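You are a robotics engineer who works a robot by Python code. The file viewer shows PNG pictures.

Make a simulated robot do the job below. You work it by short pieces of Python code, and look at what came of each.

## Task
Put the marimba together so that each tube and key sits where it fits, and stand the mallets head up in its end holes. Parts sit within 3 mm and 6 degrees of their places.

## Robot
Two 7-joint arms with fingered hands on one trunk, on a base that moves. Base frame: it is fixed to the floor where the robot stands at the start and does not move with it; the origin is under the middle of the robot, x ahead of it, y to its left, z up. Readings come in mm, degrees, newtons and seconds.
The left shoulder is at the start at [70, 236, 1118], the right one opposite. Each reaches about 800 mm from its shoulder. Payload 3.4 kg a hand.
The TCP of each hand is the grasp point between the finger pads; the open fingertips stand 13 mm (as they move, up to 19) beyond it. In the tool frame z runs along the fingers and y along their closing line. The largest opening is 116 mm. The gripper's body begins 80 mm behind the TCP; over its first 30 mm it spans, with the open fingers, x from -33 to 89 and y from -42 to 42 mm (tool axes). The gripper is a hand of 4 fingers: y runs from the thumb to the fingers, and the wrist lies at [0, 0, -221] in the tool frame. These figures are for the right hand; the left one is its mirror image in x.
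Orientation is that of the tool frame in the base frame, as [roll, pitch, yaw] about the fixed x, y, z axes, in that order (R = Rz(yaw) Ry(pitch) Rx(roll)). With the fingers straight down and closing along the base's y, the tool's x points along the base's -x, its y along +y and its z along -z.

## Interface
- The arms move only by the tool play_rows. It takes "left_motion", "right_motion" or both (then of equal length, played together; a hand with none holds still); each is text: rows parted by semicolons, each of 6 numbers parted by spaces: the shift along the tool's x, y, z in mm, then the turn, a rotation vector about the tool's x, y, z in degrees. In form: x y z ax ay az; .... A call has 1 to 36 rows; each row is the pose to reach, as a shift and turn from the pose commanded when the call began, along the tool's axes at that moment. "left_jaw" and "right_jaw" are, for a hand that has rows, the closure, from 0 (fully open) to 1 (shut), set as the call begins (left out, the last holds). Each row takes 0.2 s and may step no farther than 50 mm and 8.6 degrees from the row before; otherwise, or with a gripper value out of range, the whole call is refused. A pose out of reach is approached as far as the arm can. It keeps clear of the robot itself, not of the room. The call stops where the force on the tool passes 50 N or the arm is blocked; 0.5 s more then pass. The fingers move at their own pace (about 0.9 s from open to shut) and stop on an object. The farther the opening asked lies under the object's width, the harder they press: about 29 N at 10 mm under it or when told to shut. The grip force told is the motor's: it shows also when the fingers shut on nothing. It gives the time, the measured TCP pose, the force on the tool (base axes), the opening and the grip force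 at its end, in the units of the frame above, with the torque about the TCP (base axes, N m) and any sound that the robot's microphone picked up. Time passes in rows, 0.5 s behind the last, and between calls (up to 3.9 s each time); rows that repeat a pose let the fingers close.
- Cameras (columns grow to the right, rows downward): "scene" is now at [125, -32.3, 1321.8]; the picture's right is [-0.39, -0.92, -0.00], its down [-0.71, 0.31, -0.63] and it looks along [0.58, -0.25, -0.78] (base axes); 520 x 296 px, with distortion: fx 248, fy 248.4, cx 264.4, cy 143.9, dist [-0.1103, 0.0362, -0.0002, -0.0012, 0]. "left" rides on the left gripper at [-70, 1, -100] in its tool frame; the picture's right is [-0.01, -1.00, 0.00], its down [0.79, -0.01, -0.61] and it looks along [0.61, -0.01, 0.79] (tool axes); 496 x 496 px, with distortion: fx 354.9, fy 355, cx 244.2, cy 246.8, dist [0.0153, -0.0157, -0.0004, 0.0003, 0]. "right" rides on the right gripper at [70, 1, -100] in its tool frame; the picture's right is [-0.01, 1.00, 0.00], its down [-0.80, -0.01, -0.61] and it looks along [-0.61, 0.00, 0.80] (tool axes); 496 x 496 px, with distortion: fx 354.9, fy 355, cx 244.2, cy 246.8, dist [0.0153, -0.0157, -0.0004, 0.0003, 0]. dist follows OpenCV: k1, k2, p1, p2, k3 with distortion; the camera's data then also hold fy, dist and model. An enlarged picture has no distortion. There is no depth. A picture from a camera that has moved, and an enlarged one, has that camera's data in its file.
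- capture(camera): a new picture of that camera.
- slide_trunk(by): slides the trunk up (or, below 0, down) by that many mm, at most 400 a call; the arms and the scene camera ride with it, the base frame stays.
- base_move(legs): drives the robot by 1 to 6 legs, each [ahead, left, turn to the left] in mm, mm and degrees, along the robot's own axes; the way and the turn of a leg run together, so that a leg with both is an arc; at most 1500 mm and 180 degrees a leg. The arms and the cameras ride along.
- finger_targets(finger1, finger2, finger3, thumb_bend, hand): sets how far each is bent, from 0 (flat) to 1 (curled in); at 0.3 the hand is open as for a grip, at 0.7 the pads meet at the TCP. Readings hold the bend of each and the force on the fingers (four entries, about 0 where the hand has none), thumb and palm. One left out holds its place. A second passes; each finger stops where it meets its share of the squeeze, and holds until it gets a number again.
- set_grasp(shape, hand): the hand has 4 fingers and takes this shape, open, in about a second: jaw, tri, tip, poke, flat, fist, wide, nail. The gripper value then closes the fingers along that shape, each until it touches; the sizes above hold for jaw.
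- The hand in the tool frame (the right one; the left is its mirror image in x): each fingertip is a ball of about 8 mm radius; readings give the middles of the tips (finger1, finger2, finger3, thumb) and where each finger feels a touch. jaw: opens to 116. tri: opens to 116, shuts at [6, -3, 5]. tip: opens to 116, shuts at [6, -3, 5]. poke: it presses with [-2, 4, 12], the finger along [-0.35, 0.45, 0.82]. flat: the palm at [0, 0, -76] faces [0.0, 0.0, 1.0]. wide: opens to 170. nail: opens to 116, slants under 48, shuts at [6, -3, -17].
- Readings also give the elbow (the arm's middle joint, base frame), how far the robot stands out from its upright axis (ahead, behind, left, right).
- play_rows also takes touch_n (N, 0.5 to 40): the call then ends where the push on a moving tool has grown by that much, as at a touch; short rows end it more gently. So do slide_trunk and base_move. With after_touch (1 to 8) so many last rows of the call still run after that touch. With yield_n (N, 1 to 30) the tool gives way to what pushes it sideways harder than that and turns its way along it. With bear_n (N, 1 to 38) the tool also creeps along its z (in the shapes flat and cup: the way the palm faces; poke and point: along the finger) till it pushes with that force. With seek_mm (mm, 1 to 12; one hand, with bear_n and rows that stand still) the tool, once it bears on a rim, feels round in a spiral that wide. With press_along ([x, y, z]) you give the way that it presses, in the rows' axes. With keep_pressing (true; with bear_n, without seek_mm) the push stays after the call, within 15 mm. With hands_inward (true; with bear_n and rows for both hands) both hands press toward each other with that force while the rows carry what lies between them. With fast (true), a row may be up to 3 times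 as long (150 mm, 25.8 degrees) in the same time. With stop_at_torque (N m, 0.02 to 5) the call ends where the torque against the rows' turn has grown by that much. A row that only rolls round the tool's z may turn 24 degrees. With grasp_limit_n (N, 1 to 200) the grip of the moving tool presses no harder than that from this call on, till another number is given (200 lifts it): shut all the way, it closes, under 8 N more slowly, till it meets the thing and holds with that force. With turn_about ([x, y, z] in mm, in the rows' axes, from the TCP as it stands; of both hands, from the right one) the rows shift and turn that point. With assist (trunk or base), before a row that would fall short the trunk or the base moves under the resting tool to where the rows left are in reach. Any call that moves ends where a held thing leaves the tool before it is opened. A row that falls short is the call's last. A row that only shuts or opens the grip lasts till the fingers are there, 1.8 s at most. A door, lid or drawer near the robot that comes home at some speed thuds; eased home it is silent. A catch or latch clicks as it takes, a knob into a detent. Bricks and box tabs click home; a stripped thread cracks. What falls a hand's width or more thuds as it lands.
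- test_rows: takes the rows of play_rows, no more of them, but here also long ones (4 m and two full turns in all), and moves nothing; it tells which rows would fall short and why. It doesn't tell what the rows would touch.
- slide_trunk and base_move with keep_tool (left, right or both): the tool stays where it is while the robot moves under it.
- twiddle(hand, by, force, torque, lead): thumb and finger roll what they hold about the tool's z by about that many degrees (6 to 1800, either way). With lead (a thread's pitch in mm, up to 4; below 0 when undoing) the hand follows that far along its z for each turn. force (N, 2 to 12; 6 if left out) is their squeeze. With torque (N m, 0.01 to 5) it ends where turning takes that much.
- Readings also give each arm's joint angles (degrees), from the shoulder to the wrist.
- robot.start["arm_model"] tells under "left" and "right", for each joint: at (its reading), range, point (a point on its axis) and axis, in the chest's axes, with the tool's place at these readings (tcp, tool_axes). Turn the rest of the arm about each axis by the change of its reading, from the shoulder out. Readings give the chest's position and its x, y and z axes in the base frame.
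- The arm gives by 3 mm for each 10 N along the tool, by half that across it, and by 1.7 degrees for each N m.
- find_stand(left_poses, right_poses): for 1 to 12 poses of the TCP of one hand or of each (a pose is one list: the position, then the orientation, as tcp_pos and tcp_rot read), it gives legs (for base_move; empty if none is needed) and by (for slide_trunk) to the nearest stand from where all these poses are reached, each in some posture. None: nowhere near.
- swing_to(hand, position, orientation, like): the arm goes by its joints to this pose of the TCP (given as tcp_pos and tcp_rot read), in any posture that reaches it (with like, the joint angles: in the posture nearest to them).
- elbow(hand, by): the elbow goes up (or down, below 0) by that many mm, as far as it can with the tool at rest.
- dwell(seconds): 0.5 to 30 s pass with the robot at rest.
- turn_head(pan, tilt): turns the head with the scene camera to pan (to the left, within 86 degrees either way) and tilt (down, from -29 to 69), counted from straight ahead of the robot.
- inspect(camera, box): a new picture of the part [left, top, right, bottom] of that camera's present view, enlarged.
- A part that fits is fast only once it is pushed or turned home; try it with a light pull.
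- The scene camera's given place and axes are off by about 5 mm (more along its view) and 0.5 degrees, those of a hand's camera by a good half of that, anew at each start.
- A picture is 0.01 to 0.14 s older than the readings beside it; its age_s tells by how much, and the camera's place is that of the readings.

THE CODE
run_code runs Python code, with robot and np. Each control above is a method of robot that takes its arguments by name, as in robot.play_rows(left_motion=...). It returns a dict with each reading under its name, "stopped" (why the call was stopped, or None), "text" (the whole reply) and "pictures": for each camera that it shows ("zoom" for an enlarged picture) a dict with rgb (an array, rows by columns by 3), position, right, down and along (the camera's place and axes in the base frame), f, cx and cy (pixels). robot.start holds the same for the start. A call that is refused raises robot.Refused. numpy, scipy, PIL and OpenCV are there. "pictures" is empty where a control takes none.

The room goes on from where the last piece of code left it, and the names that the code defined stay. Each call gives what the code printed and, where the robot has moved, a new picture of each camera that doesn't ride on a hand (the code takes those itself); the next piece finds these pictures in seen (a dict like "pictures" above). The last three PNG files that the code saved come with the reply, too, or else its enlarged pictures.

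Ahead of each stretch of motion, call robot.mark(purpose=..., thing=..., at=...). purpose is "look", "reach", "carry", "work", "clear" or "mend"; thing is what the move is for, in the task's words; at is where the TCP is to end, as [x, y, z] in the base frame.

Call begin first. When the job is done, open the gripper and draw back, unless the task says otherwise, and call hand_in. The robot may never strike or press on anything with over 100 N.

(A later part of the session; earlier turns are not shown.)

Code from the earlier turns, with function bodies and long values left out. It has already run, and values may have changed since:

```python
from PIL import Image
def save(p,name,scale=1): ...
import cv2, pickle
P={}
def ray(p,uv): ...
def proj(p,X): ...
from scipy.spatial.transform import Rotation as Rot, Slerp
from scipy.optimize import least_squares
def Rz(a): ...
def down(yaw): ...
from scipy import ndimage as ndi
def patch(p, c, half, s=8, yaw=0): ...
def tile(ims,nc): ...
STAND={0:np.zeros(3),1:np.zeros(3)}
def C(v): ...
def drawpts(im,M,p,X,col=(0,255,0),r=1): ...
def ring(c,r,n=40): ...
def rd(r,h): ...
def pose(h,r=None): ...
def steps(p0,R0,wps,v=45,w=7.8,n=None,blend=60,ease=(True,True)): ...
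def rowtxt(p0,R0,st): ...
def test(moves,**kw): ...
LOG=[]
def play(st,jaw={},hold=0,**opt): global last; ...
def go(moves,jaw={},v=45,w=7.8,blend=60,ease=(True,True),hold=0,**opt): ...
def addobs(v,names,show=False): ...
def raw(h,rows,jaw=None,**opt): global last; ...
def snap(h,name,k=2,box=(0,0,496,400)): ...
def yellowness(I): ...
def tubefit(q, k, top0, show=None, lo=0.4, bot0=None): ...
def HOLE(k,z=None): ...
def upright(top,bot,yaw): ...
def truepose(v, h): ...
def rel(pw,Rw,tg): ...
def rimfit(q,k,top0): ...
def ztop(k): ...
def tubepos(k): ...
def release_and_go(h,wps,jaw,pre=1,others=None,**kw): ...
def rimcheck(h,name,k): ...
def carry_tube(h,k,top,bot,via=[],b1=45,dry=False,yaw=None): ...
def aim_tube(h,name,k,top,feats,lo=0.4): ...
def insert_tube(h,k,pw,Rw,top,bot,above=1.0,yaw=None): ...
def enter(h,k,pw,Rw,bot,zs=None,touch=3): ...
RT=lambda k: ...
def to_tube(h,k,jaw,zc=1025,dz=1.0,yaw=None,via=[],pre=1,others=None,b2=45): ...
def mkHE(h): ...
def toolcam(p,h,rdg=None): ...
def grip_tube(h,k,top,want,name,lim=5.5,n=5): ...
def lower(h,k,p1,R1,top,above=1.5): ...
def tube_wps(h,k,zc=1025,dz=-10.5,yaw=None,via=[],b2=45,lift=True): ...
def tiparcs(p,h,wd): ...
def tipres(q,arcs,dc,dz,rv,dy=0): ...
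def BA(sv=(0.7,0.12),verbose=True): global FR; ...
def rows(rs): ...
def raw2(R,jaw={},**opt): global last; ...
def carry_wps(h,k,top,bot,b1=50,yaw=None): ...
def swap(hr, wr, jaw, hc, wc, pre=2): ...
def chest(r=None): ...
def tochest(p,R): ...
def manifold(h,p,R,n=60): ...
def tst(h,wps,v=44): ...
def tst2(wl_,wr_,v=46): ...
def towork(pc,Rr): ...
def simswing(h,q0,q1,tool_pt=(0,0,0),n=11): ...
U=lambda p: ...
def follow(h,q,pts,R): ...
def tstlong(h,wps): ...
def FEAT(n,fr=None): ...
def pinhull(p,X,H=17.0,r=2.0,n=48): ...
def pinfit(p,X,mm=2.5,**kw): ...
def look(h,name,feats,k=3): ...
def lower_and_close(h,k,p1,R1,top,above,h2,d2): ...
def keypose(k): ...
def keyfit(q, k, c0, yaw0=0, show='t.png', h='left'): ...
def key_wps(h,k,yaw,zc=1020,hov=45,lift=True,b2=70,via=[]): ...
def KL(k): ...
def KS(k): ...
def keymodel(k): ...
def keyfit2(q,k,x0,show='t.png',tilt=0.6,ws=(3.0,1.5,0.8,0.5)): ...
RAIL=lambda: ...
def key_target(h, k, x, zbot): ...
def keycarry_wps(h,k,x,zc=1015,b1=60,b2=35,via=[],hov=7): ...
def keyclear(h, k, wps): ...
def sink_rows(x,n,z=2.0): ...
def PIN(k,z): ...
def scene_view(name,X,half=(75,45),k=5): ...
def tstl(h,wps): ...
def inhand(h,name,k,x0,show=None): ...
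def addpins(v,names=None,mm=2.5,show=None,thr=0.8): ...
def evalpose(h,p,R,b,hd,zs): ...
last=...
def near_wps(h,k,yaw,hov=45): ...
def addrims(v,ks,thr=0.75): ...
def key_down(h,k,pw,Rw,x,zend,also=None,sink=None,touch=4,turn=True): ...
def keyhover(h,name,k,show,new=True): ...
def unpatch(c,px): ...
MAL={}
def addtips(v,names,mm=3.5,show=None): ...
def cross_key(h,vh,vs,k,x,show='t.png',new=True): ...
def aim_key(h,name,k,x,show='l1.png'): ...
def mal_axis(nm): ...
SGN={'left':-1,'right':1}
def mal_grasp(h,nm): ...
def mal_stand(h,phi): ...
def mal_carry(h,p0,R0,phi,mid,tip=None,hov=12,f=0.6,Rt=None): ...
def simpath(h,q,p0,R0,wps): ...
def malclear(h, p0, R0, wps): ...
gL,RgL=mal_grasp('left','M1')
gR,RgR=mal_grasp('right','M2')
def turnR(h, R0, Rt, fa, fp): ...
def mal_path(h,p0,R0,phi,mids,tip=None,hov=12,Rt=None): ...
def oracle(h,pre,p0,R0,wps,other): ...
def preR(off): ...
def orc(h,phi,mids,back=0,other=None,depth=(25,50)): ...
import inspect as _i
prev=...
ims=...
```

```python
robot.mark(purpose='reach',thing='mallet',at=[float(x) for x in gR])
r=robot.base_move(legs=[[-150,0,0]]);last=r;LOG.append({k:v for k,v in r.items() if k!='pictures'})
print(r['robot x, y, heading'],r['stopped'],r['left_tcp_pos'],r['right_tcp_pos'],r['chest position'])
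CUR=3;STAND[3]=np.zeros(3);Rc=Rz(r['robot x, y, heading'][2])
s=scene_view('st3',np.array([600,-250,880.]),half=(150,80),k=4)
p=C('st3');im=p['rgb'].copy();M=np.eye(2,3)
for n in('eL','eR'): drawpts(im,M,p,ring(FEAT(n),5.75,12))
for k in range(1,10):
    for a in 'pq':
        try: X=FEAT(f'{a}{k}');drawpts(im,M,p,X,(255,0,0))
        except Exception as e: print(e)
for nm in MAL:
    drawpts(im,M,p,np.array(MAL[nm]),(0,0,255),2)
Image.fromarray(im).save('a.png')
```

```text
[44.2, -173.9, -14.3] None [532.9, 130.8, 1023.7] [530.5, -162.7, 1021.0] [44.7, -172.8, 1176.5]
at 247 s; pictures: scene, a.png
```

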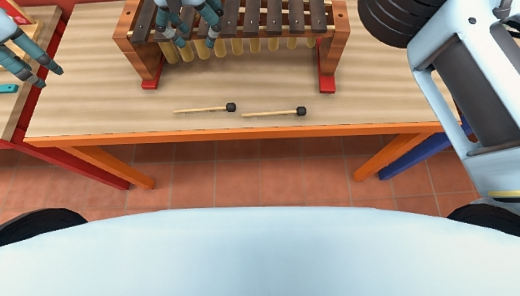

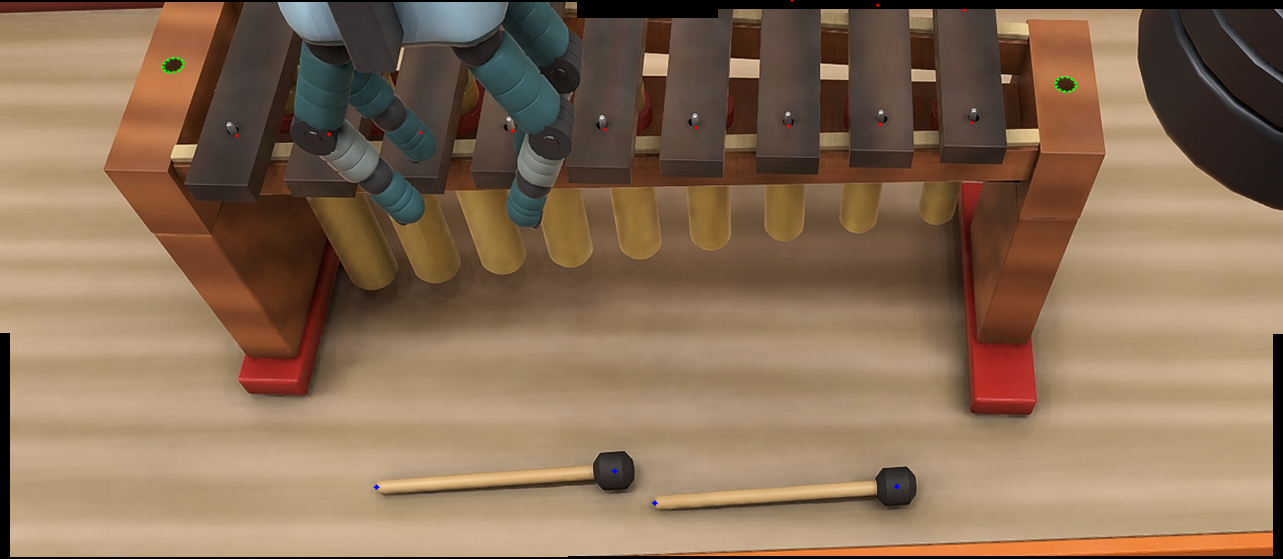

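```python
addobs('st3',['eL','eR']);addtips('st3',[f'q{k}' for k in (1,5,6,7,8,9)]);BA(verbose=True)
pr,Rr=pose('right');pl,Rl=pose('left')
apR=[((468,-300,965),down(-92),70),(gR+[0,0,45],RgR)]
print(test({'right':apR},v=44))
def orc2(h,phi,mids,pre,other,depth=(25,50),hov=12):
    g,Rg=(gR,RgR) if h=='right' else (gL,RgL)
    wps=mal_path(h,g,Rg,phi,mids,hov=hov)
    cl=malclear(h,g,Rg,wps)
    s=pre+steps(g,Rg,wps,v=44,n=32-len(pre))+[(wps[-1][0]-[0,0,z],wps[-1][1]) for z in depth]
    s+=[(s[-1][0]-s[-1][1][:,2]*70,s[-1][1])]
    oh='right' if h=='left' else 'left'
    o=[(np.array(p,float),R) for p,R in other];o=o+[o[-1]]*(len(s)-len(o))
    t=robot.test_rows(**{h+'_motion':rowtxt(*pose(h),s),oh+'_motion':rowtxt(*pose(oh),o)})['text'].split('\n')[0][:150]
    return t,cl,len(steps(g,Rg,wps,v=44))
preR_=[(np.array([468,-300,965.]),down(-92)),(gR+[0,0,45],RgR),(gR,RgR)]
preL_=[(pl,Rl),(np.array([505,-110,980.]),down(85)),(gL+[0,0,45],RgL),(gL,RgL)]
parkR=[((500,-450,1050),down(-50))]
for phi in (5,15,25):
    for mids in ([((450,-420,960),0.5,0.1),((500,-500,1080),0.95,0.6)],[((460,-410,970),0.5,0.1),((530,-490,1085),0.95,0.6)]):
        print('R',phi,*orc2('right',phi,mids,preR_,[pose('left')]))
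for phi in (-40,-55,-70):
    for mids in ([((490,-115,965),0.05,0.45),((580,-60,1105),0.3,1)],[((495,-115,975),0.15,0.4),((590,-50,1110),0.45,0.95)]):
        print('L',phi,*orc2('left',phi,mids,preL_,parkR))
```

```text
st3 eL d [0.1 0.4 0. ] r 5.61 q 0.93 
st3 eR d [0.4 0.4 0. ] r 5.64 q 0.98 
st3 q1[-0.2  0.5] q5[-0.3  0.4] q6[-0.4  0.4] q7[-0.4  0.3] q8[-0.4  0.2] q9[-0.6  0.2]
cams {'scene': array([-0.57, -0.39, -1.78,  0.15, -0.2 ,  0.59]), 'left': array([-1.37, -0.69, -6.73,  0.01,  0.13, -0.03]), 'right': array([-3.52,  0.53,  0.66, -0.19,  0.22,  0.1 ])}
frame [ 659.64 -248.87  920.79  -16.56   50.02  948.92  772.62  258.14   55.02    2.75  968.12]
stand {0: array([ 0.49, -0.28, -0.  ]), 1: array([0., 0., 0.]), 2: array([-0.1 , -0.44, -0.02]), 3: array([ 0.18, -0.4 , -0.02])}
('every row is in reach\nright fingertips at the last pose, as now bent (base frame): [[431.0, -338.0, 817.0], [437.0, -301.0, 814.0], [489.0, -311.0, 815.0], [482.0, -349.0, 816.0]]', 15)
R 5 every row is in reach (array([ 35.,  80.,  31., 130.,  50.,  95.,  77., 117., 167.,  81.]), 47) 24
R 5 every row is in reach (array([ 36.,  78.,  30., 125.,  49.,  95.,  76., 117., 167.,  81.]), 47) 24
R 15 every row is in reach (array([ 35.,  80.,  29., 131.,  50.,  95.,  75., 117., 167.,  81.]), 47) 25
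R 15 every row is in reach (array([ 36.,  77.,  27., 122.,  49.,  95.,  75., 117., 167.,  81.]), 47) 25
R 25 every row is in reach (array([ 36.,  80.,  27., 128.,  50.,  95.,  73., 117., 167.,  81.]), 47) 26
R 25 every row is in reach (array([ 37.,  77.,  25., 119.,  49.,  95.,  73., 117., 167.,  81.]), 47) 26
L -40 every row is in reach (array([ 20.,  63.,  72.,  26., 102.,  71.,  72.,  98.,  72., 144.]), 47) 22
L -40 every row is in reach (array([ 23.,  64.,  72.,  26., 104.,  71.,  72.,  98.,  72., 145.]), 47) 20
L -55 every row is in reach (array([ 20.,  63.,  72.,  26., 103.,  71.,  72.,  98.,  72., 144.]), 47) 20
L -55 every row is in reach (array([ 22.,  63.,  72.,  26., 106.,  71.,  72.,  98.,  72., 145.]), 47) 19
L -70 every row is in reach (array([ 21.,  62.,  72.,  26., 105.,  71.,  72.,  98.,  72., 144.]), 47) 20
L -70 every row is in reach (array([ 22.,  62.,  72.,  26., 111.,  71.,  72.,  98.,  72., 145.]), 47) 19
at 247 s; pictures: scene
```

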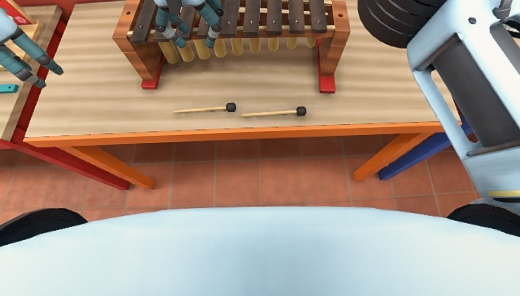

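```python
robot.mark(purpose='reach',thing='mallet',at=[float(x) for x in gR])
r=go({'right':apR},jaw={'right':0.74},v=44)
print(r['right_joint angles'],r['right_fingertips'])
m=snap('right','m2h',k=2,box=(0,0,496,496))
p=C('m2h');im=p['rgb'].copy();M=np.eye(2,3)
T_,d=mal_axis('M2')
drawpts(im,M,p,np.array([T_+d*s for s in range(0,176,12)]),(0,0,255),2)
Image.fromarray(im).save('a.png')
```

```text
right t=250.8 n=15 pos [ 459.6 -323.2  820.2] rot [179.8, -1.9, -101.8] err [ 0.1  1.7 -1.5] 0.3deg F [0.6, 0.3, 1.0] w 30.0 gf 0.1 stop None
  >> ["right joints allow a turn about the tool's z of: [100.0, -240.0]"]
[84.2, 20.6, -106.7, 93.3, -97.4, 73.5, 72.5] [[18.9, 22.3, 5.2], [-19.2, 23.2, 5.7], [-19.4, -22.7, 3.3], [19.2, -22.7, 4.3]]
at 251 s; pictures: scene, a.png
```

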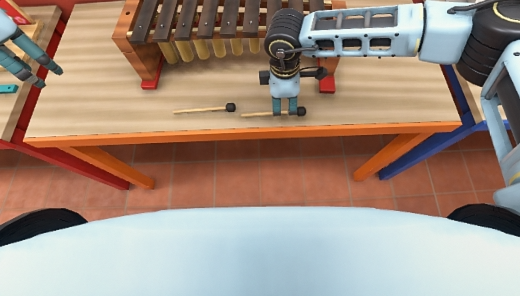

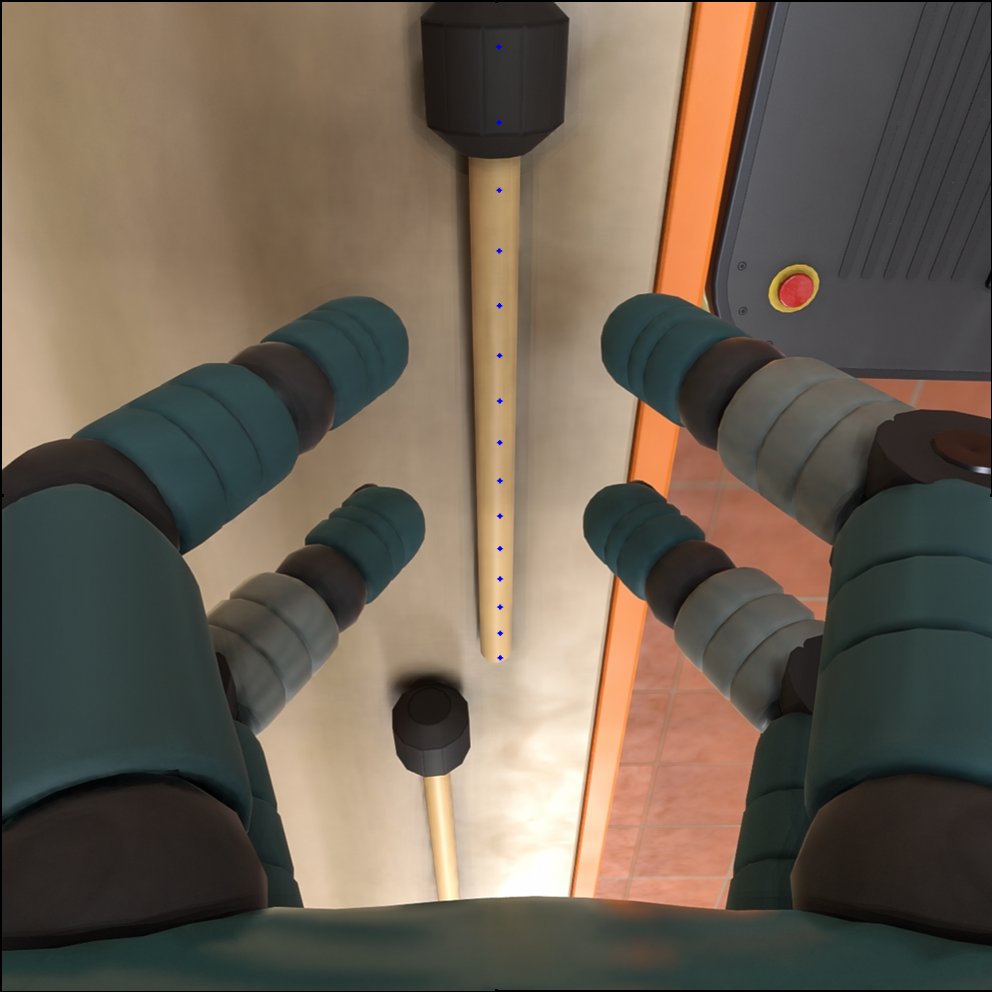

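```python
def shaftedges(p,A,B,r,ss,w=2.5,chan=None,minq=6):
    # edge pixels of a round shaft near the line A-B; ss: distances from A
    I=p['rgb'].astype(np.float32);d=(B-A)/np.linalg.norm(B-A);out=[]
    for s in ss:
        X=A+s*d;v=X-p['position'];n=np.cross(d,v);n/=np.linalg.norm(n)
        for sg in(-1,1):
            ts=np.arange(r-w,r+w+1e-6,0.05);acc=0
            for ds in(-0.6,-0.3,0,0.3,0.6):
                uv=np.atleast_2d(proj(p,X+ds*d+sg*ts[:,None]*n))
                acc=acc+np.stack([ndi.map_coordinates(I[...,c],[uv[:,1],uv[:,0]],order=1,mode='nearest') for c in range(3)],1)/5
            sc=p['f']/(v@p['along']);sig=max(2,0.8/sc/0.05)
            g=ndi.gaussian_filter1d(acc,sig,axis=0,order=1,mode='nearest')/0.05/sc
            gm=np.linalg.norm(g,axis=1) if chan is None else -g@np.array(chan,float)
            i=gm.argmax()
            if 0<i<len(ts)-1 and gm[i]>minq: out.append((s,sg,proj(p,X+sg*ts[i]*n),ts[i],gm[i]))
    return out
def edgeres(p,E,A,d,r):
    o=[]
    for s,sg,uv,_,_ in E:
        c,v=ray(p,uv);n=np.cross(d,v);n/=np.linalg.norm(n);o.append((c-A)@n*sg-r)
    return np.array(o)
def showedges(p,E,name=None):
    im=p['rgb'].copy()
    for e in E: cv2.circle(im,tuple(int(round(x*16)) for x in e[2]),20,(0,255,0),-1,cv2.LINE_AA,4)
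    if name: Image.fromarray(im).save(name)
    return im
q=toolcam(P['m2h'],'right');pw,Rw=pose('right')
A=Rw.T@(T_-pw);B=Rw.T@(T_+150*d-pw);print(A,B)
E=shaftedges(q,A,B,5,np.arange(6,146,4),w=3,chan=(1,0,-1),minq=2)
showedges(q,E,'a.png')
def f(x):
    A_=np.array([A[0],x[0],x[1]]);B_=np.array([B[0],x[2],x[3]]);dd=(B_-A_)/np.linalg.norm(B_-A_)
    return np.r_[edgeres(q,E,A_,dd,x[4])/0.1,(x[1]-A[2])/1.0,(x[3]-B[2])/1.0]
s=least_squares(f,[A[1],A[2],B[1],B[2],5],loss='soft_l1');print(s.x,np.median(abs(s.fun)))
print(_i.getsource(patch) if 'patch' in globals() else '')
```

```text
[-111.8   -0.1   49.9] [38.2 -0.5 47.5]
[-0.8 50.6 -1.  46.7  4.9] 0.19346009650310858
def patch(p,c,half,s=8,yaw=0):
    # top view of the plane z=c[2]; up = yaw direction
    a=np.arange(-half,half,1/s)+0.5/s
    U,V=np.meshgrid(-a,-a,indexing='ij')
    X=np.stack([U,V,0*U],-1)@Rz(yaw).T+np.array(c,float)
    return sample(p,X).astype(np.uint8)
at 251 s; pictures: a.png
```

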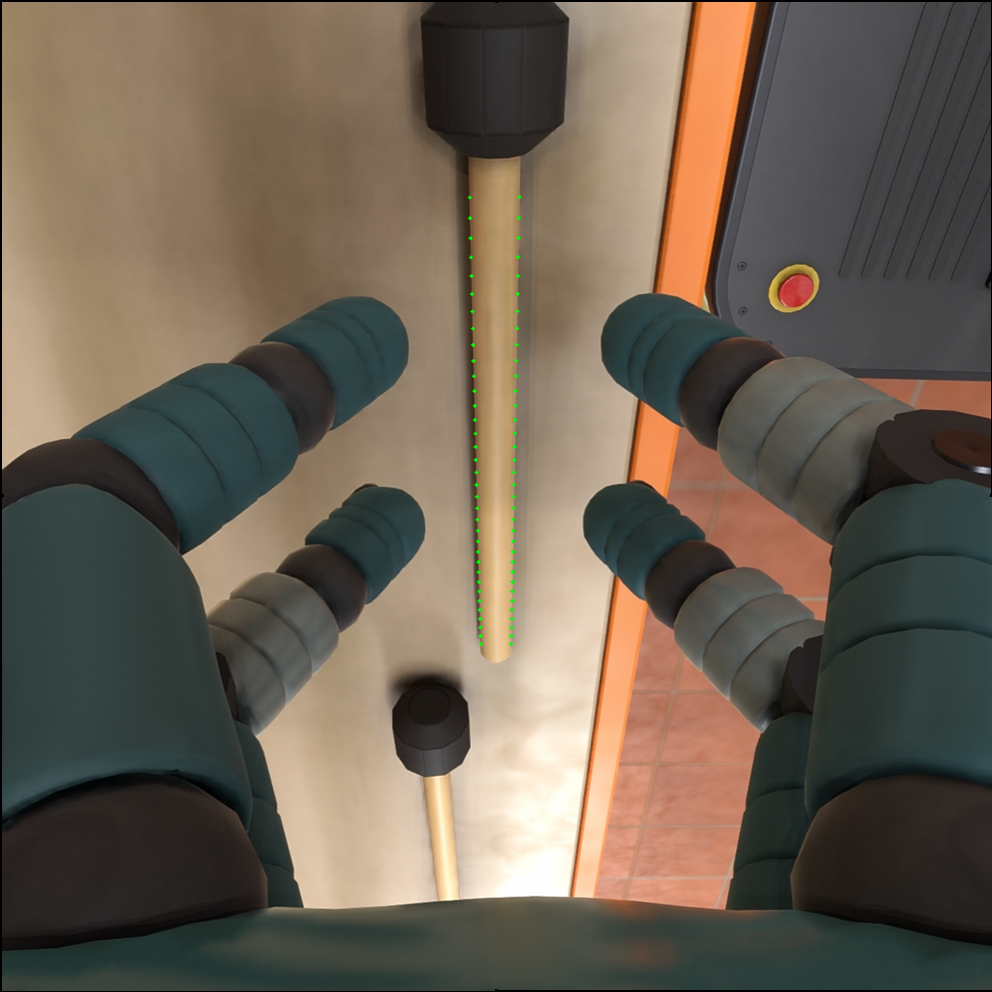

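```python
tg=np.array([0,-0.9,43.5])
r=raw('right',[tg*f_ for f_ in (0.25,0.6,0.87,1.0)])
print(r['right_fingertips'])
if r['stopped'] is None and abs(r['right_force'][2])<4:
    r=raw('right',[(0,0,0)]*2,jaw=1.0,grasp_limit_n=12)
    print(r['right_fingertips'],r.get('right_touch'))
m=snap('right','m2g',k=2,box=(0,0,496,496));save(m,'a.png')
```

```text
right t=252.1 pos [460.2, -327.0, 776.6] rot [179.8, -1.9, -101.8] F [-0.5, 0.1, 0.2] w 30.0 gf 0.3 ff [0.0, 0.1, 0.1, 0.1, 0.0, 0.0] stop None
[[18.9, 22.3, 5.2], [-19.2, 23.2, 5.7], [-19.4, -22.7, 3.3], [19.2, -22.7, 4.3]]
right t=254.3 pos [460.2, -325.0, 777.5] rot [179.8, -1.9, -101.9] F [0.6, -0.9, -0.8] w 6.7 gf 12.1 ff [10.8, 10.9, 10.4, 0.0, 11.4, 0.0] stop None
[[19.1, 9.9, 4.5], [-18.5, 7.2, 3.1], [-19.1, -11.7, 3.4], [19.1, -10.2, 3.9]] [[18.6, 5.3, 4.5], [-17.9, 2.7, 5.5], [-19.1, -6.8, 4.6], [17.9, -5.5, 4.0]]
at 254 s; pictures: scene, a.png
```

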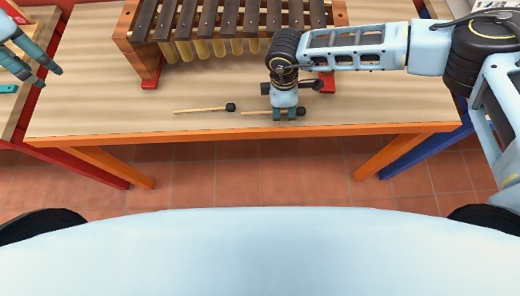

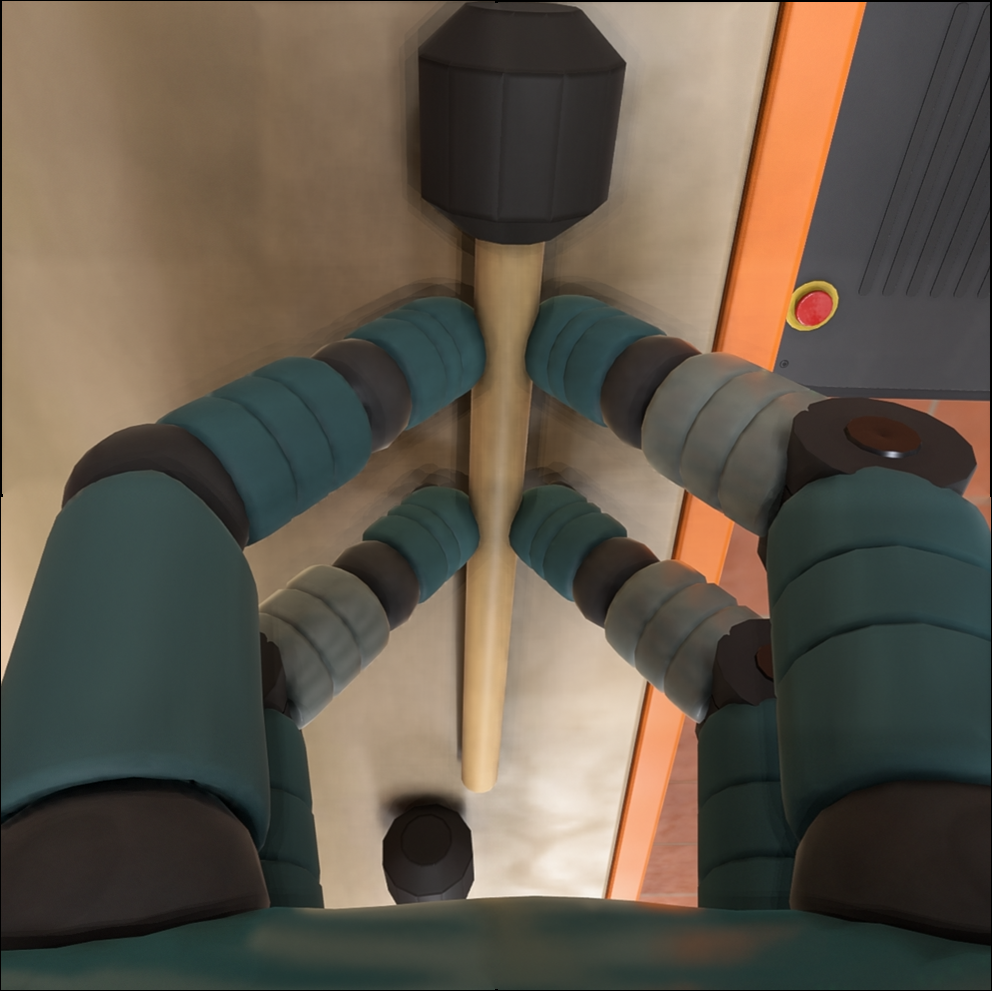

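```python
def tipedge(p,A,d,r=5,w=4):
    # where the shaft's outline ends at the tip: pixel on the centre line
    I=p['rgb'].astype(np.float32);v=A-p['position'];n=np.cross(d,v);n/=np.linalg.norm(n);m=np.cross(n,v);m/=np.linalg.norm(m)
    if m@d>0:m=-m
    ts=np.arange(-w,w+r,0.05);acc=0
    for o in(-0.8,-0.4,0,0.4,0.8):
        uv=np.atleast_2d(proj(p,A+o*n+ts[:,None]*m));acc=acc+np.stack([ndi.map_coordinates(I[...,c],[uv[:,1],uv[:,0]],order=1,mode='nearest') for c in range(3)],1)/5
    sc=p['f']/(v@p['along']);g=ndi.gaussian_filter1d(acc,max(2,0.8/sc/0.05),axis=0,order=1,mode='nearest');gm=-g@[1,0,-1]
    return proj(p,A+ts[gm.argmax()]*m),ts[gm.argmax()]
def inhand(v,h,A0,B0,zsd=1.0,skip=((-33,-5),(5,60)),r0=4.9):
    q=toolcam(P[v],h);s_=SGN[h];A,B=A0.copy(),B0.copy()
    for it,w in enumerate((3.5,1.5)):
        ss=np.r_[np.arange(5,78,3)]
        ss=np.r_[ss,101,104,107,110,141,143]
        E=shaftedges(q,A,B,r0,ss,w=w,chan=(1,0,-1),minq=2)
        def f(x):
            A_=np.array([A[0],x[0],x[1]]);B_=np.array([B[0],x[2],x[3]]);dd=(B_-A_)/np.linalg.norm(B_-A_)
            return np.r_[edgeres(q,E,A_,dd,x[4])/0.1,(x[1]-A0[2])/zsd,(x[3]-B0[2])/0.7,(x[4]-r0)/0.03]
        s=least_squares(f,[A[1],A[2],B[1],B[2],r0],loss='cauchy');A=np.array([A[0],*s.x[:2]]);B=np.array([B[0],*s.x[2:4]])
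    d=(B-A)/np.linalg.norm(B-A);uv,t=tipedge(q,A,d)
    im=showedges(q,E);cv2.circle(im,tuple(int(round(x)) for x in uv),2,(255,0,0),-1)
    print(v,'A',A,'B',B,'r %.2f'%s.x[4],'res',np.median(abs(s.fun)).round(2),'tip outline',round(t,2))
    return A,B,im
pw,Rw=pose('right');T_,d=mal_axis('M2')
A0=Rw.T@(T_-pw);B0=Rw.T@(T_+150*d-pw);print(A0,B0)
A0[1]=-5.5;B0[1]=1
AR,BR,im=inhand('m2g','right',A0,B0);Image.fromarray(im).save('a.png')
```

```text
[-112.     1.2    7.1] [38.   0.5  4.8]
m2g A [-112.    -5.9    7. ] B [38.   0.9  2.8] r 4.91 res 0.22 tip outline 3.15
at 254 s; pictures: a.png
```

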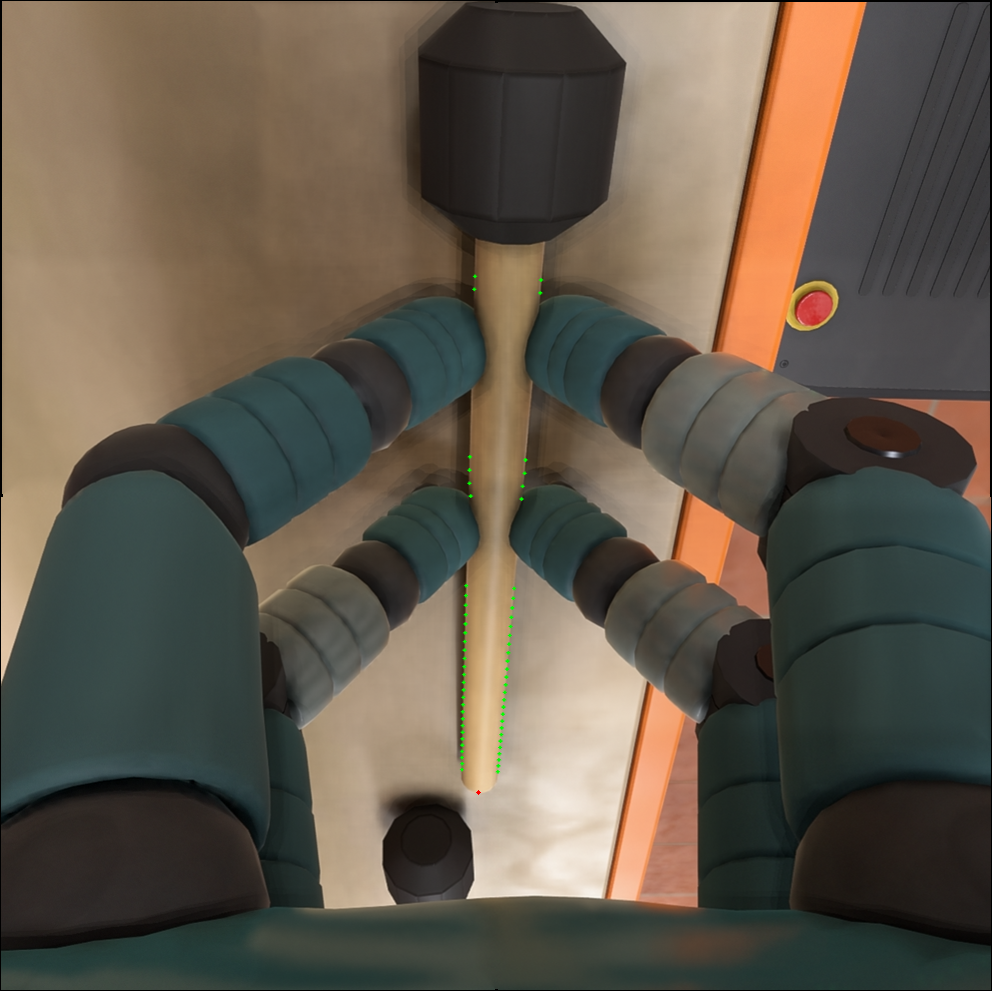

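```python
def upright(h,phi,A,B):
    R=mal_stand(h,phi);d=R@((B-A)/np.linalg.norm(B-A));ax=np.cross(d,[0,0,1.]);return Rot.from_rotvec(ax/np.linalg.norm(ax)*np.arcsin(np.linalg.norm(ax))).as_matrix()@R
BR[2]=3.9
pr,Rr=pose('right');pl,Rl=pose('left')
RtR=upright('right',15,AR,BR)
wR=mal_path('right',pr,Rr,15,[((455,-415,965),0.5,0.1),((515,-495,1082),0.95,0.6)],tip=AR,hov=14,Rt=RtR)
sR=steps(pr,Rr,wR,v=44)
apL=[((508,-105,985),down(88),70),(gL+[0,0,45],RgL)]
sL=steps(pl,Rl,apL,v=40)
print(len(sR),len(sL),malclear('right',pr,Rr,wR))
sL=[(pl,Rl)]*(len(sR)-len(sL))+sL
print(robot.test_rows(right_motion=rowtxt(pr,Rr,sR),left_motion=rowtxt(pl,Rl,sL))['text'])
pts=np.array([(-112,0,5),(0,0,0),(64,0,5),(89,0,-100),(0,0,-221)])
for (a,Ra),(b,Rb) in zip(sR,sL):
    X=a+pts@Ra.T;Y=b+(pts[1:]*[-1,1,1])@Rb.T
    print(a,'tip',X[0],b,np.linalg.norm(X[:,None]-Y[None],axis=2).min().round())
```

```text
25 12 (array([ 38.,  79.,  28., 127.,  48.,  94.,  74., 116., 166.,  81.]), 48)
every row is in reach
left fingertips at the last pose, as now bent (base frame): [[545.0, -166.0, 817.0], [551.0, -129.0, 816.0], [500.0, -118.0, 816.0], [493.0, -156.0, 817.0]]
right fingertips at the last pose, as now bent (base frame): [[588.0, -507.0, 1094.0], [587.0, -507.0, 1056.0], [582.0, -488.0, 1055.0], [583.0, -488.0, 1093.0]]
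[ 460.2 -325.   797.2] tip [ 483.2 -215.6  788.5] [ 534.   129.4 1023.5] 382.0
[ 460.  -328.1  832. ] tip [ 483.1 -218.8  823.3] [ 534.   129.4 1023.5] 365.0
[ 459.5 -337.2  853.9] tip [ 473.5 -226.4  843.9] [ 534.   129.4 1023.5] 363.0
[ 459.1 -344.   864.5] tip [ 458.3 -232.6  852.3] [ 534.   129.4 1023.5] 369.0
[ 458.4 -355.8  881.2] tip [ 442.8 -245.8  866.7] [ 534.   129.4 1023.5] 379.0
[ 457.7 -367.7  897.9] tip [ 427.7 -261.   881.2] [ 534.   129.4 1023.5] 392.0
[ 457.1 -379.5  914.6] tip [ 413.1 -278.1  895.6] [ 534.   129.4 1023.5] 407.0
[ 457.  -391.1  931.2] tip [ 400.  -296.9  909.9] [ 534.   129.4 1023.5] 425.0
[ 458.4 -402.6  947.5] tip [ 389.5 -317.3  924.1] [ 534.   129.4 1023.5] 444.0
[ 461.2 -413.8  963.7] tip [ 381.8 -339.   938.2] [ 534.   129.4 1023.5] 464.0
[ 464.9 -423.5  977.6] tip [ 380.8 -357.8  943.2] [ 534.   129.4 1023.5] 480.0
[ 469.7 -432.9  991.3] tip [ 382.7 -377.1  947.9] [ 534.   129.4 1023.5] 497.0
[ 475.6 -442.3 1004.9] tip [ 387.5 -396.7  952.6] [ 534.   129.4 1023.5] 512.0
[ 482.3 -451.4 1018.3] tip [ 395.  -416.5  957.4] [ 532.1  112.4 1020.7] 508.0
[ 489.2 -460.6 1031.7] tip [ 404.3 -436.2  962.6] [ 528.8   82.1 1015.7] 479.0
[ 496.  -469.7 1045. ] tip [ 415.5 -455.8  968.3] [ 524.6   44.3 1009.5] 441.0
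[ 502.3 -478.  1057.2] tip [ 427.7 -474.3  973.6] [ 520.4    6.5 1003.3] 401.0
[ 507.3 -483.1 1065. ] tip [ 440.2 -489.1  975.4] [516.2 -31.3 997.1] 361.0
[ 514.7 -488.3 1073.5] tip [ 457.2 -501.   978.1] [512.6 -67.1 987.2] 328.0
[ 529.3 -493.9 1084.8] tip [ 485.1 -505.5  982.4] [511.  -96.2 966.5] 311.0
[ 547.5 -496.6 1093.3] tip [ 517.3 -506.5  985.7] [ 511.8 -116.   933.7] 302.0
[ 562.4 -497.3 1098.5] tip [ 546.7 -505.   987.7] [ 514.4 -125.9  896.6] 296.0
[ 572.6 -497.8 1101.4] tip [ 571.8 -502.9  989.4] [ 517.1 -134.7  859.2] 293.0
[ 581.7 -498.3 1088.3] tip [ 585.6 -502.5  976.4] [ 519.  -140.9  833. ] 292.0
[ 581.7 -498.3 1075.2] tip [ 585.6 -502.5  963.2] [ 519.8 -143.5  821.7] 290.0
at 254 s; pictures: scene
```

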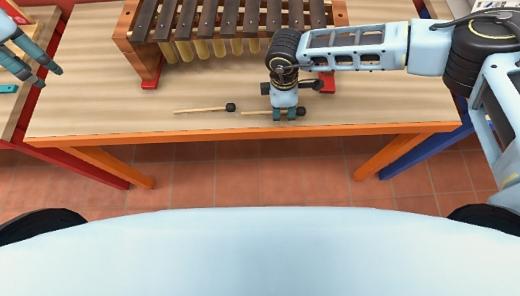

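```python
robot.mark(purpose='look',thing='end holes',at=[float(x) for x in pr])
r=robot.turn_head(pan=0,tilt=52);last=r
pr,Rr=pose('right');pl,Rl=pose('left')
sR=steps(pr,Rr,wR,v=44);sL=steps(pl,Rl,apL,v=40,n=17);sL=[(pl,Rl)]*(len(sR)-len(sL))+sL
robot.mark(purpose='carry',thing='mallet',at=[float(x) for x in sR[-1][0]])
r=play({'right':sR,'left':sL},jaw={'left':0.74})
print(r['right_joint angles'],r['left_joint angles'],r['right_fingertips'],r.get('right_touch'),r['right_finger forces'])
m=snap('right','m2c',k=3,box=(0,0,496,496));save(m,'a.png',0.7)
s=scene_view('m2cs',FEAT('eR')+[0,0,70],half=(60,60),k=6);save(s,'b.png')
m=snap('left','m1h',k=2,box=(0,0,496,496));save(m,'c.png')
```

```text
right t=261.4 n=25 pos [ 579.2 -499.8 1089.4] rot [117.6, -87.1, 77.8] err [-2.5 -1.5 14.2] 0.4deg F [-0.5, -1.1, 0.7] w 0.1 gf 4.2 stop stopped in row 25 (right hand): the held thing left the tool; the commanded pose is now the measured one
left t=261.4 n=25 pos [ 519.9 -140.8  830.6] rot [-179.7, 1.6, 79.3] err [0.1 2.7 8.9] 0.9deg F [-0.4, -1.3, -0.6] w 29.6 gf 0.0 stop stopped in row 25 (right hand): the held thing left the tool; the commanded pose is now the measured one
  >> ["left joints allow a turn about the tool's z of: [50.0, -290.0]", "right joints allow a turn about the tool's z of: [260.0, -130.0]", 'heard: thud', 'stopped in row 25 (right hand): the held thing left the tool; the commanded pose is now the measured one']
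[28.8, 62.7, -35.4, 117.6, -164.7, 14.4, -41.4] [74.2, 42.8, -92.6, 101.5, -103.3, 78.0, -116.4] [[19.0, 5.8, 4.2], [-19.4, 6.0, 4.6], [-18.7, -7.7, 5.5], [18.7, -7.6, 5.0]] None [0.1, 0.0, 0.0, 0.1, 0.0, 0.0]
at 262 s; pictures: scene, a.png, b.png, c.png
```

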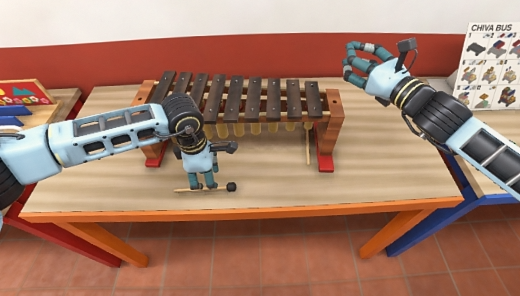

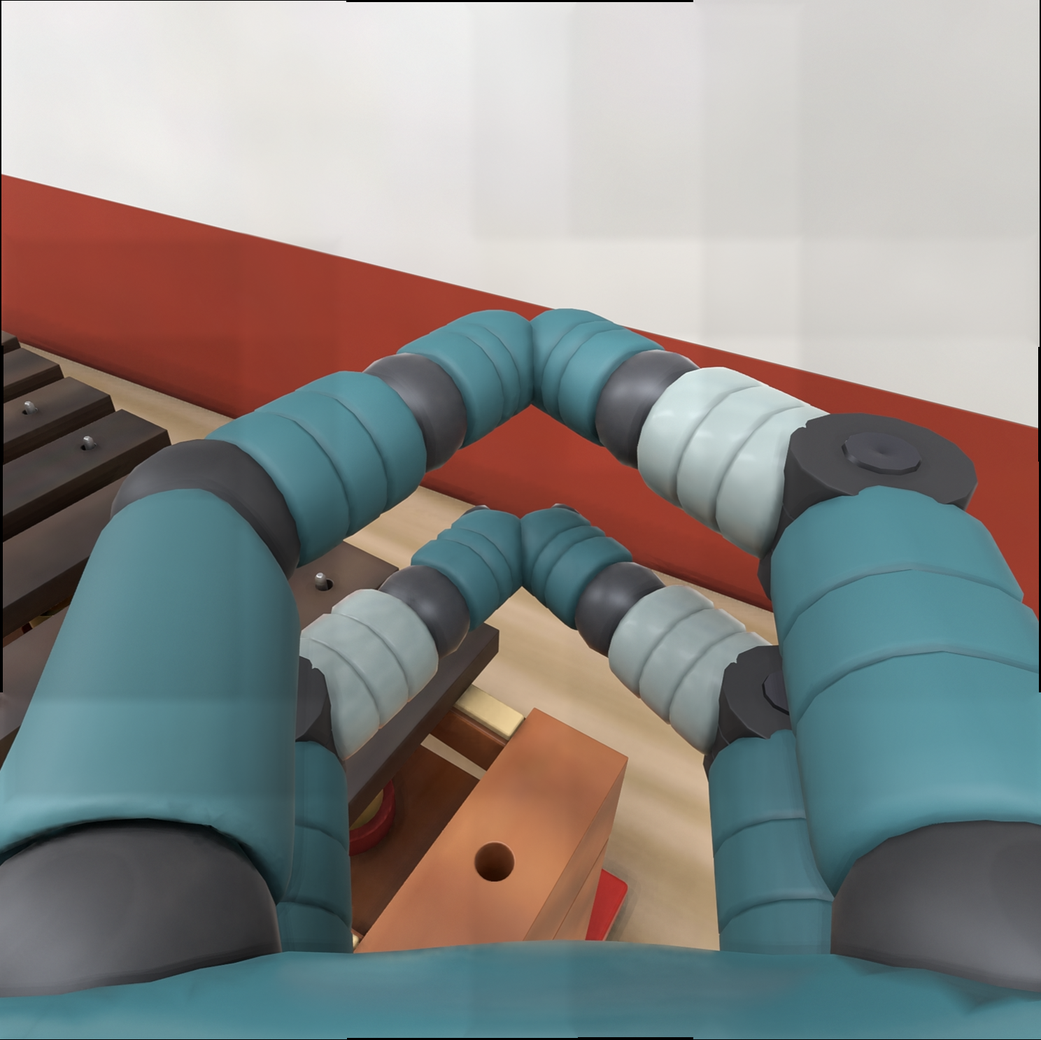

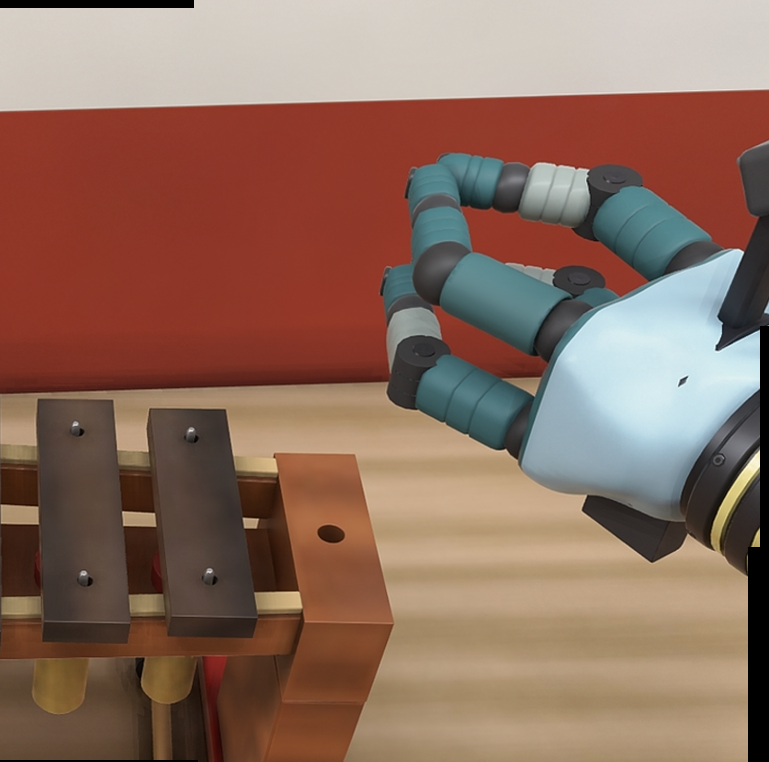

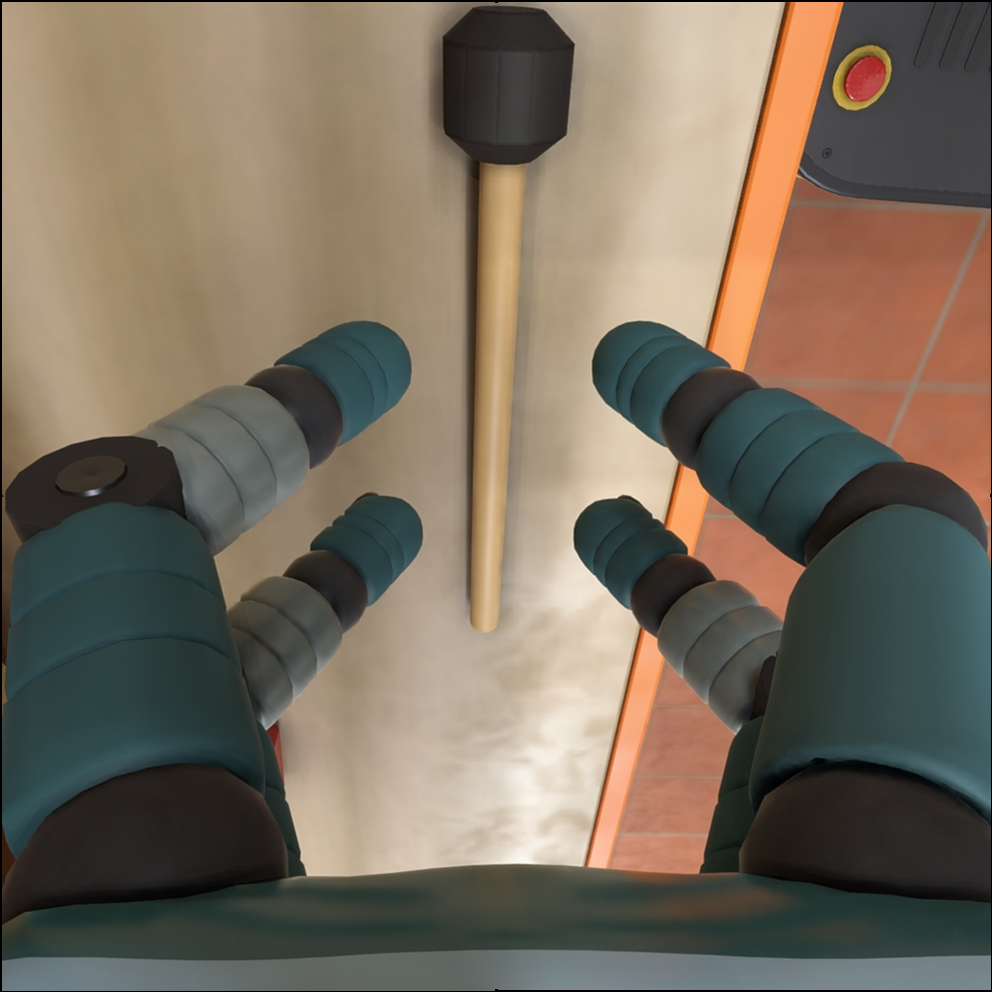

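```python
s=scene_view('fall',np.array([560,-440,830.]),half=(60,55),k=6);save(s,'a.png',1.3)
s=scene_view('all1',np.array([640,-250,880.]),half=(125,70),k=4);save(s,'b.png')
for l in LOG[-3:]: print({k:l[k] for k in l if k.startswith('right') or k in('t','text')} if l is LOG[-1] else l['t'])
m=snap('left','lv',k=1.0,box=(0,0,496,496))
```

```text
252.1
254.3
{'text': "t: 261.4\nleft_tcp_pos: [519.9, -140.8, 830.6]\nleft_tcp_rot: [-179.7, 1.6, 79.3]\nleft_force: [-0.4, -1.3, -0.6]\nleft_moment: [-0.01, -0.03, -0.01]\nleft_grip_width: 29.6\nleft_gripper_force: 0.0\nleft_shape: tri\nleft_bend: [0.6, 0.6, 0.6, 0.6]\nleft_finger forces: [0.0, 0.0, 0.0, 0.0, 0.0, 0.0]\nleft_fingertips: [[-18.9, 22.8, 4.7], [19.6, 23.5, 5.2], [18.9, -23.1, 3.8], [-19.1, -22.1, 5.4]]\nleft_joint angles: [74.2, 42.8, -92.6, 101.5, -103.3, 78.0, -116.4]\nleft_elbow: [414.9, 145.8, 1117.2]\nright_tcp_pos: [579.2, -499.8, 1089.4]\nright_tcp_rot: [117.6, -87.1, 77.8]\nright_force: [-0.5, -1.1, 0.7]\nright_moment: [-0.05, 0.01, -0.01]\nright_grip_width: 0.1\nright_gripper_force: 4.2\nright_shape: jaw\nright_bend: [0.71, 0.71, 0.7, 0.7]\nright_finger forces: [0.1, 0.0, 0.0, 0.1, 0.0, 0.0]\nright_fingertips: [[19.0, 5.8, 4.2], [-19.4, 6.0, 4.6], [-18.7, -7.7, 5.5], [18.7, -7.6, 5.0]]\nright_joint angles: [28.8, 62.7, -35.4, 117.6, -164.7, 14.4, -41.4]\nright_elbow: [79.4, -672.1, 1066.6]\nleft joints allow a turn about the tool's z of: [50.0, -290.0]\nright joints allow a turn about the tool's z of: [260.0, -130.0]\ntrunk travel left (down, up): [-684.0, 256.0]\nrobot x, y, heading: [44.1, -173.9, -14.3]\nstands out: [617.0, 263.0, 465.0, 548.0]\nchest position: [44.8, -174.9, 1178.1]\nchest axes: [[0.97, -0.2431, -0.0021], [0.2431, 0.97, 0.0002], [0.0019, -0.0007, 1.0]]\nhead pan, tilt: [0.0, 51.9]\nheard: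 thud\nstopped in row 25 (right hand): the held thing left the tool; the commanded pose is now the measured one", 't': 261.4, 'right_tcp_pos': [579.2, -499.8, 1089.4], 'right_tcp_rot': [117.6, -87.1, 77.8], 'right_force': [-0.5, -1.1, 0.7], 'right_moment': [-0.05, 0.01, -0.01], 'right_grip_width': 0.1, 'right_gripper_force': 4.2, 'right_shape': 'jaw', 'right_bend': [0.71, 0.71, 0.7, 0.7], 'right_finger forces': [0.1, 0.0, 0.0, 0.1, 0.0, 0.0], 'right_fingertips': [[19.0, 5.8, 4.2], [-19.4, 6.0, 4.6], [-18.7, -7.7, 5.5], [18.7, -7.6, 5.0]], 'right_joint angles': [28.8, 62.7, -35.4, 117.6, -164.7, 14.4, -41.4], 'right_elbow': [79.4, -672.1, 1066.6], "right joints allow a turn about the tool's z of": [260.0, -130.0]}
at 262 s; pictures: a.png, b.png
```

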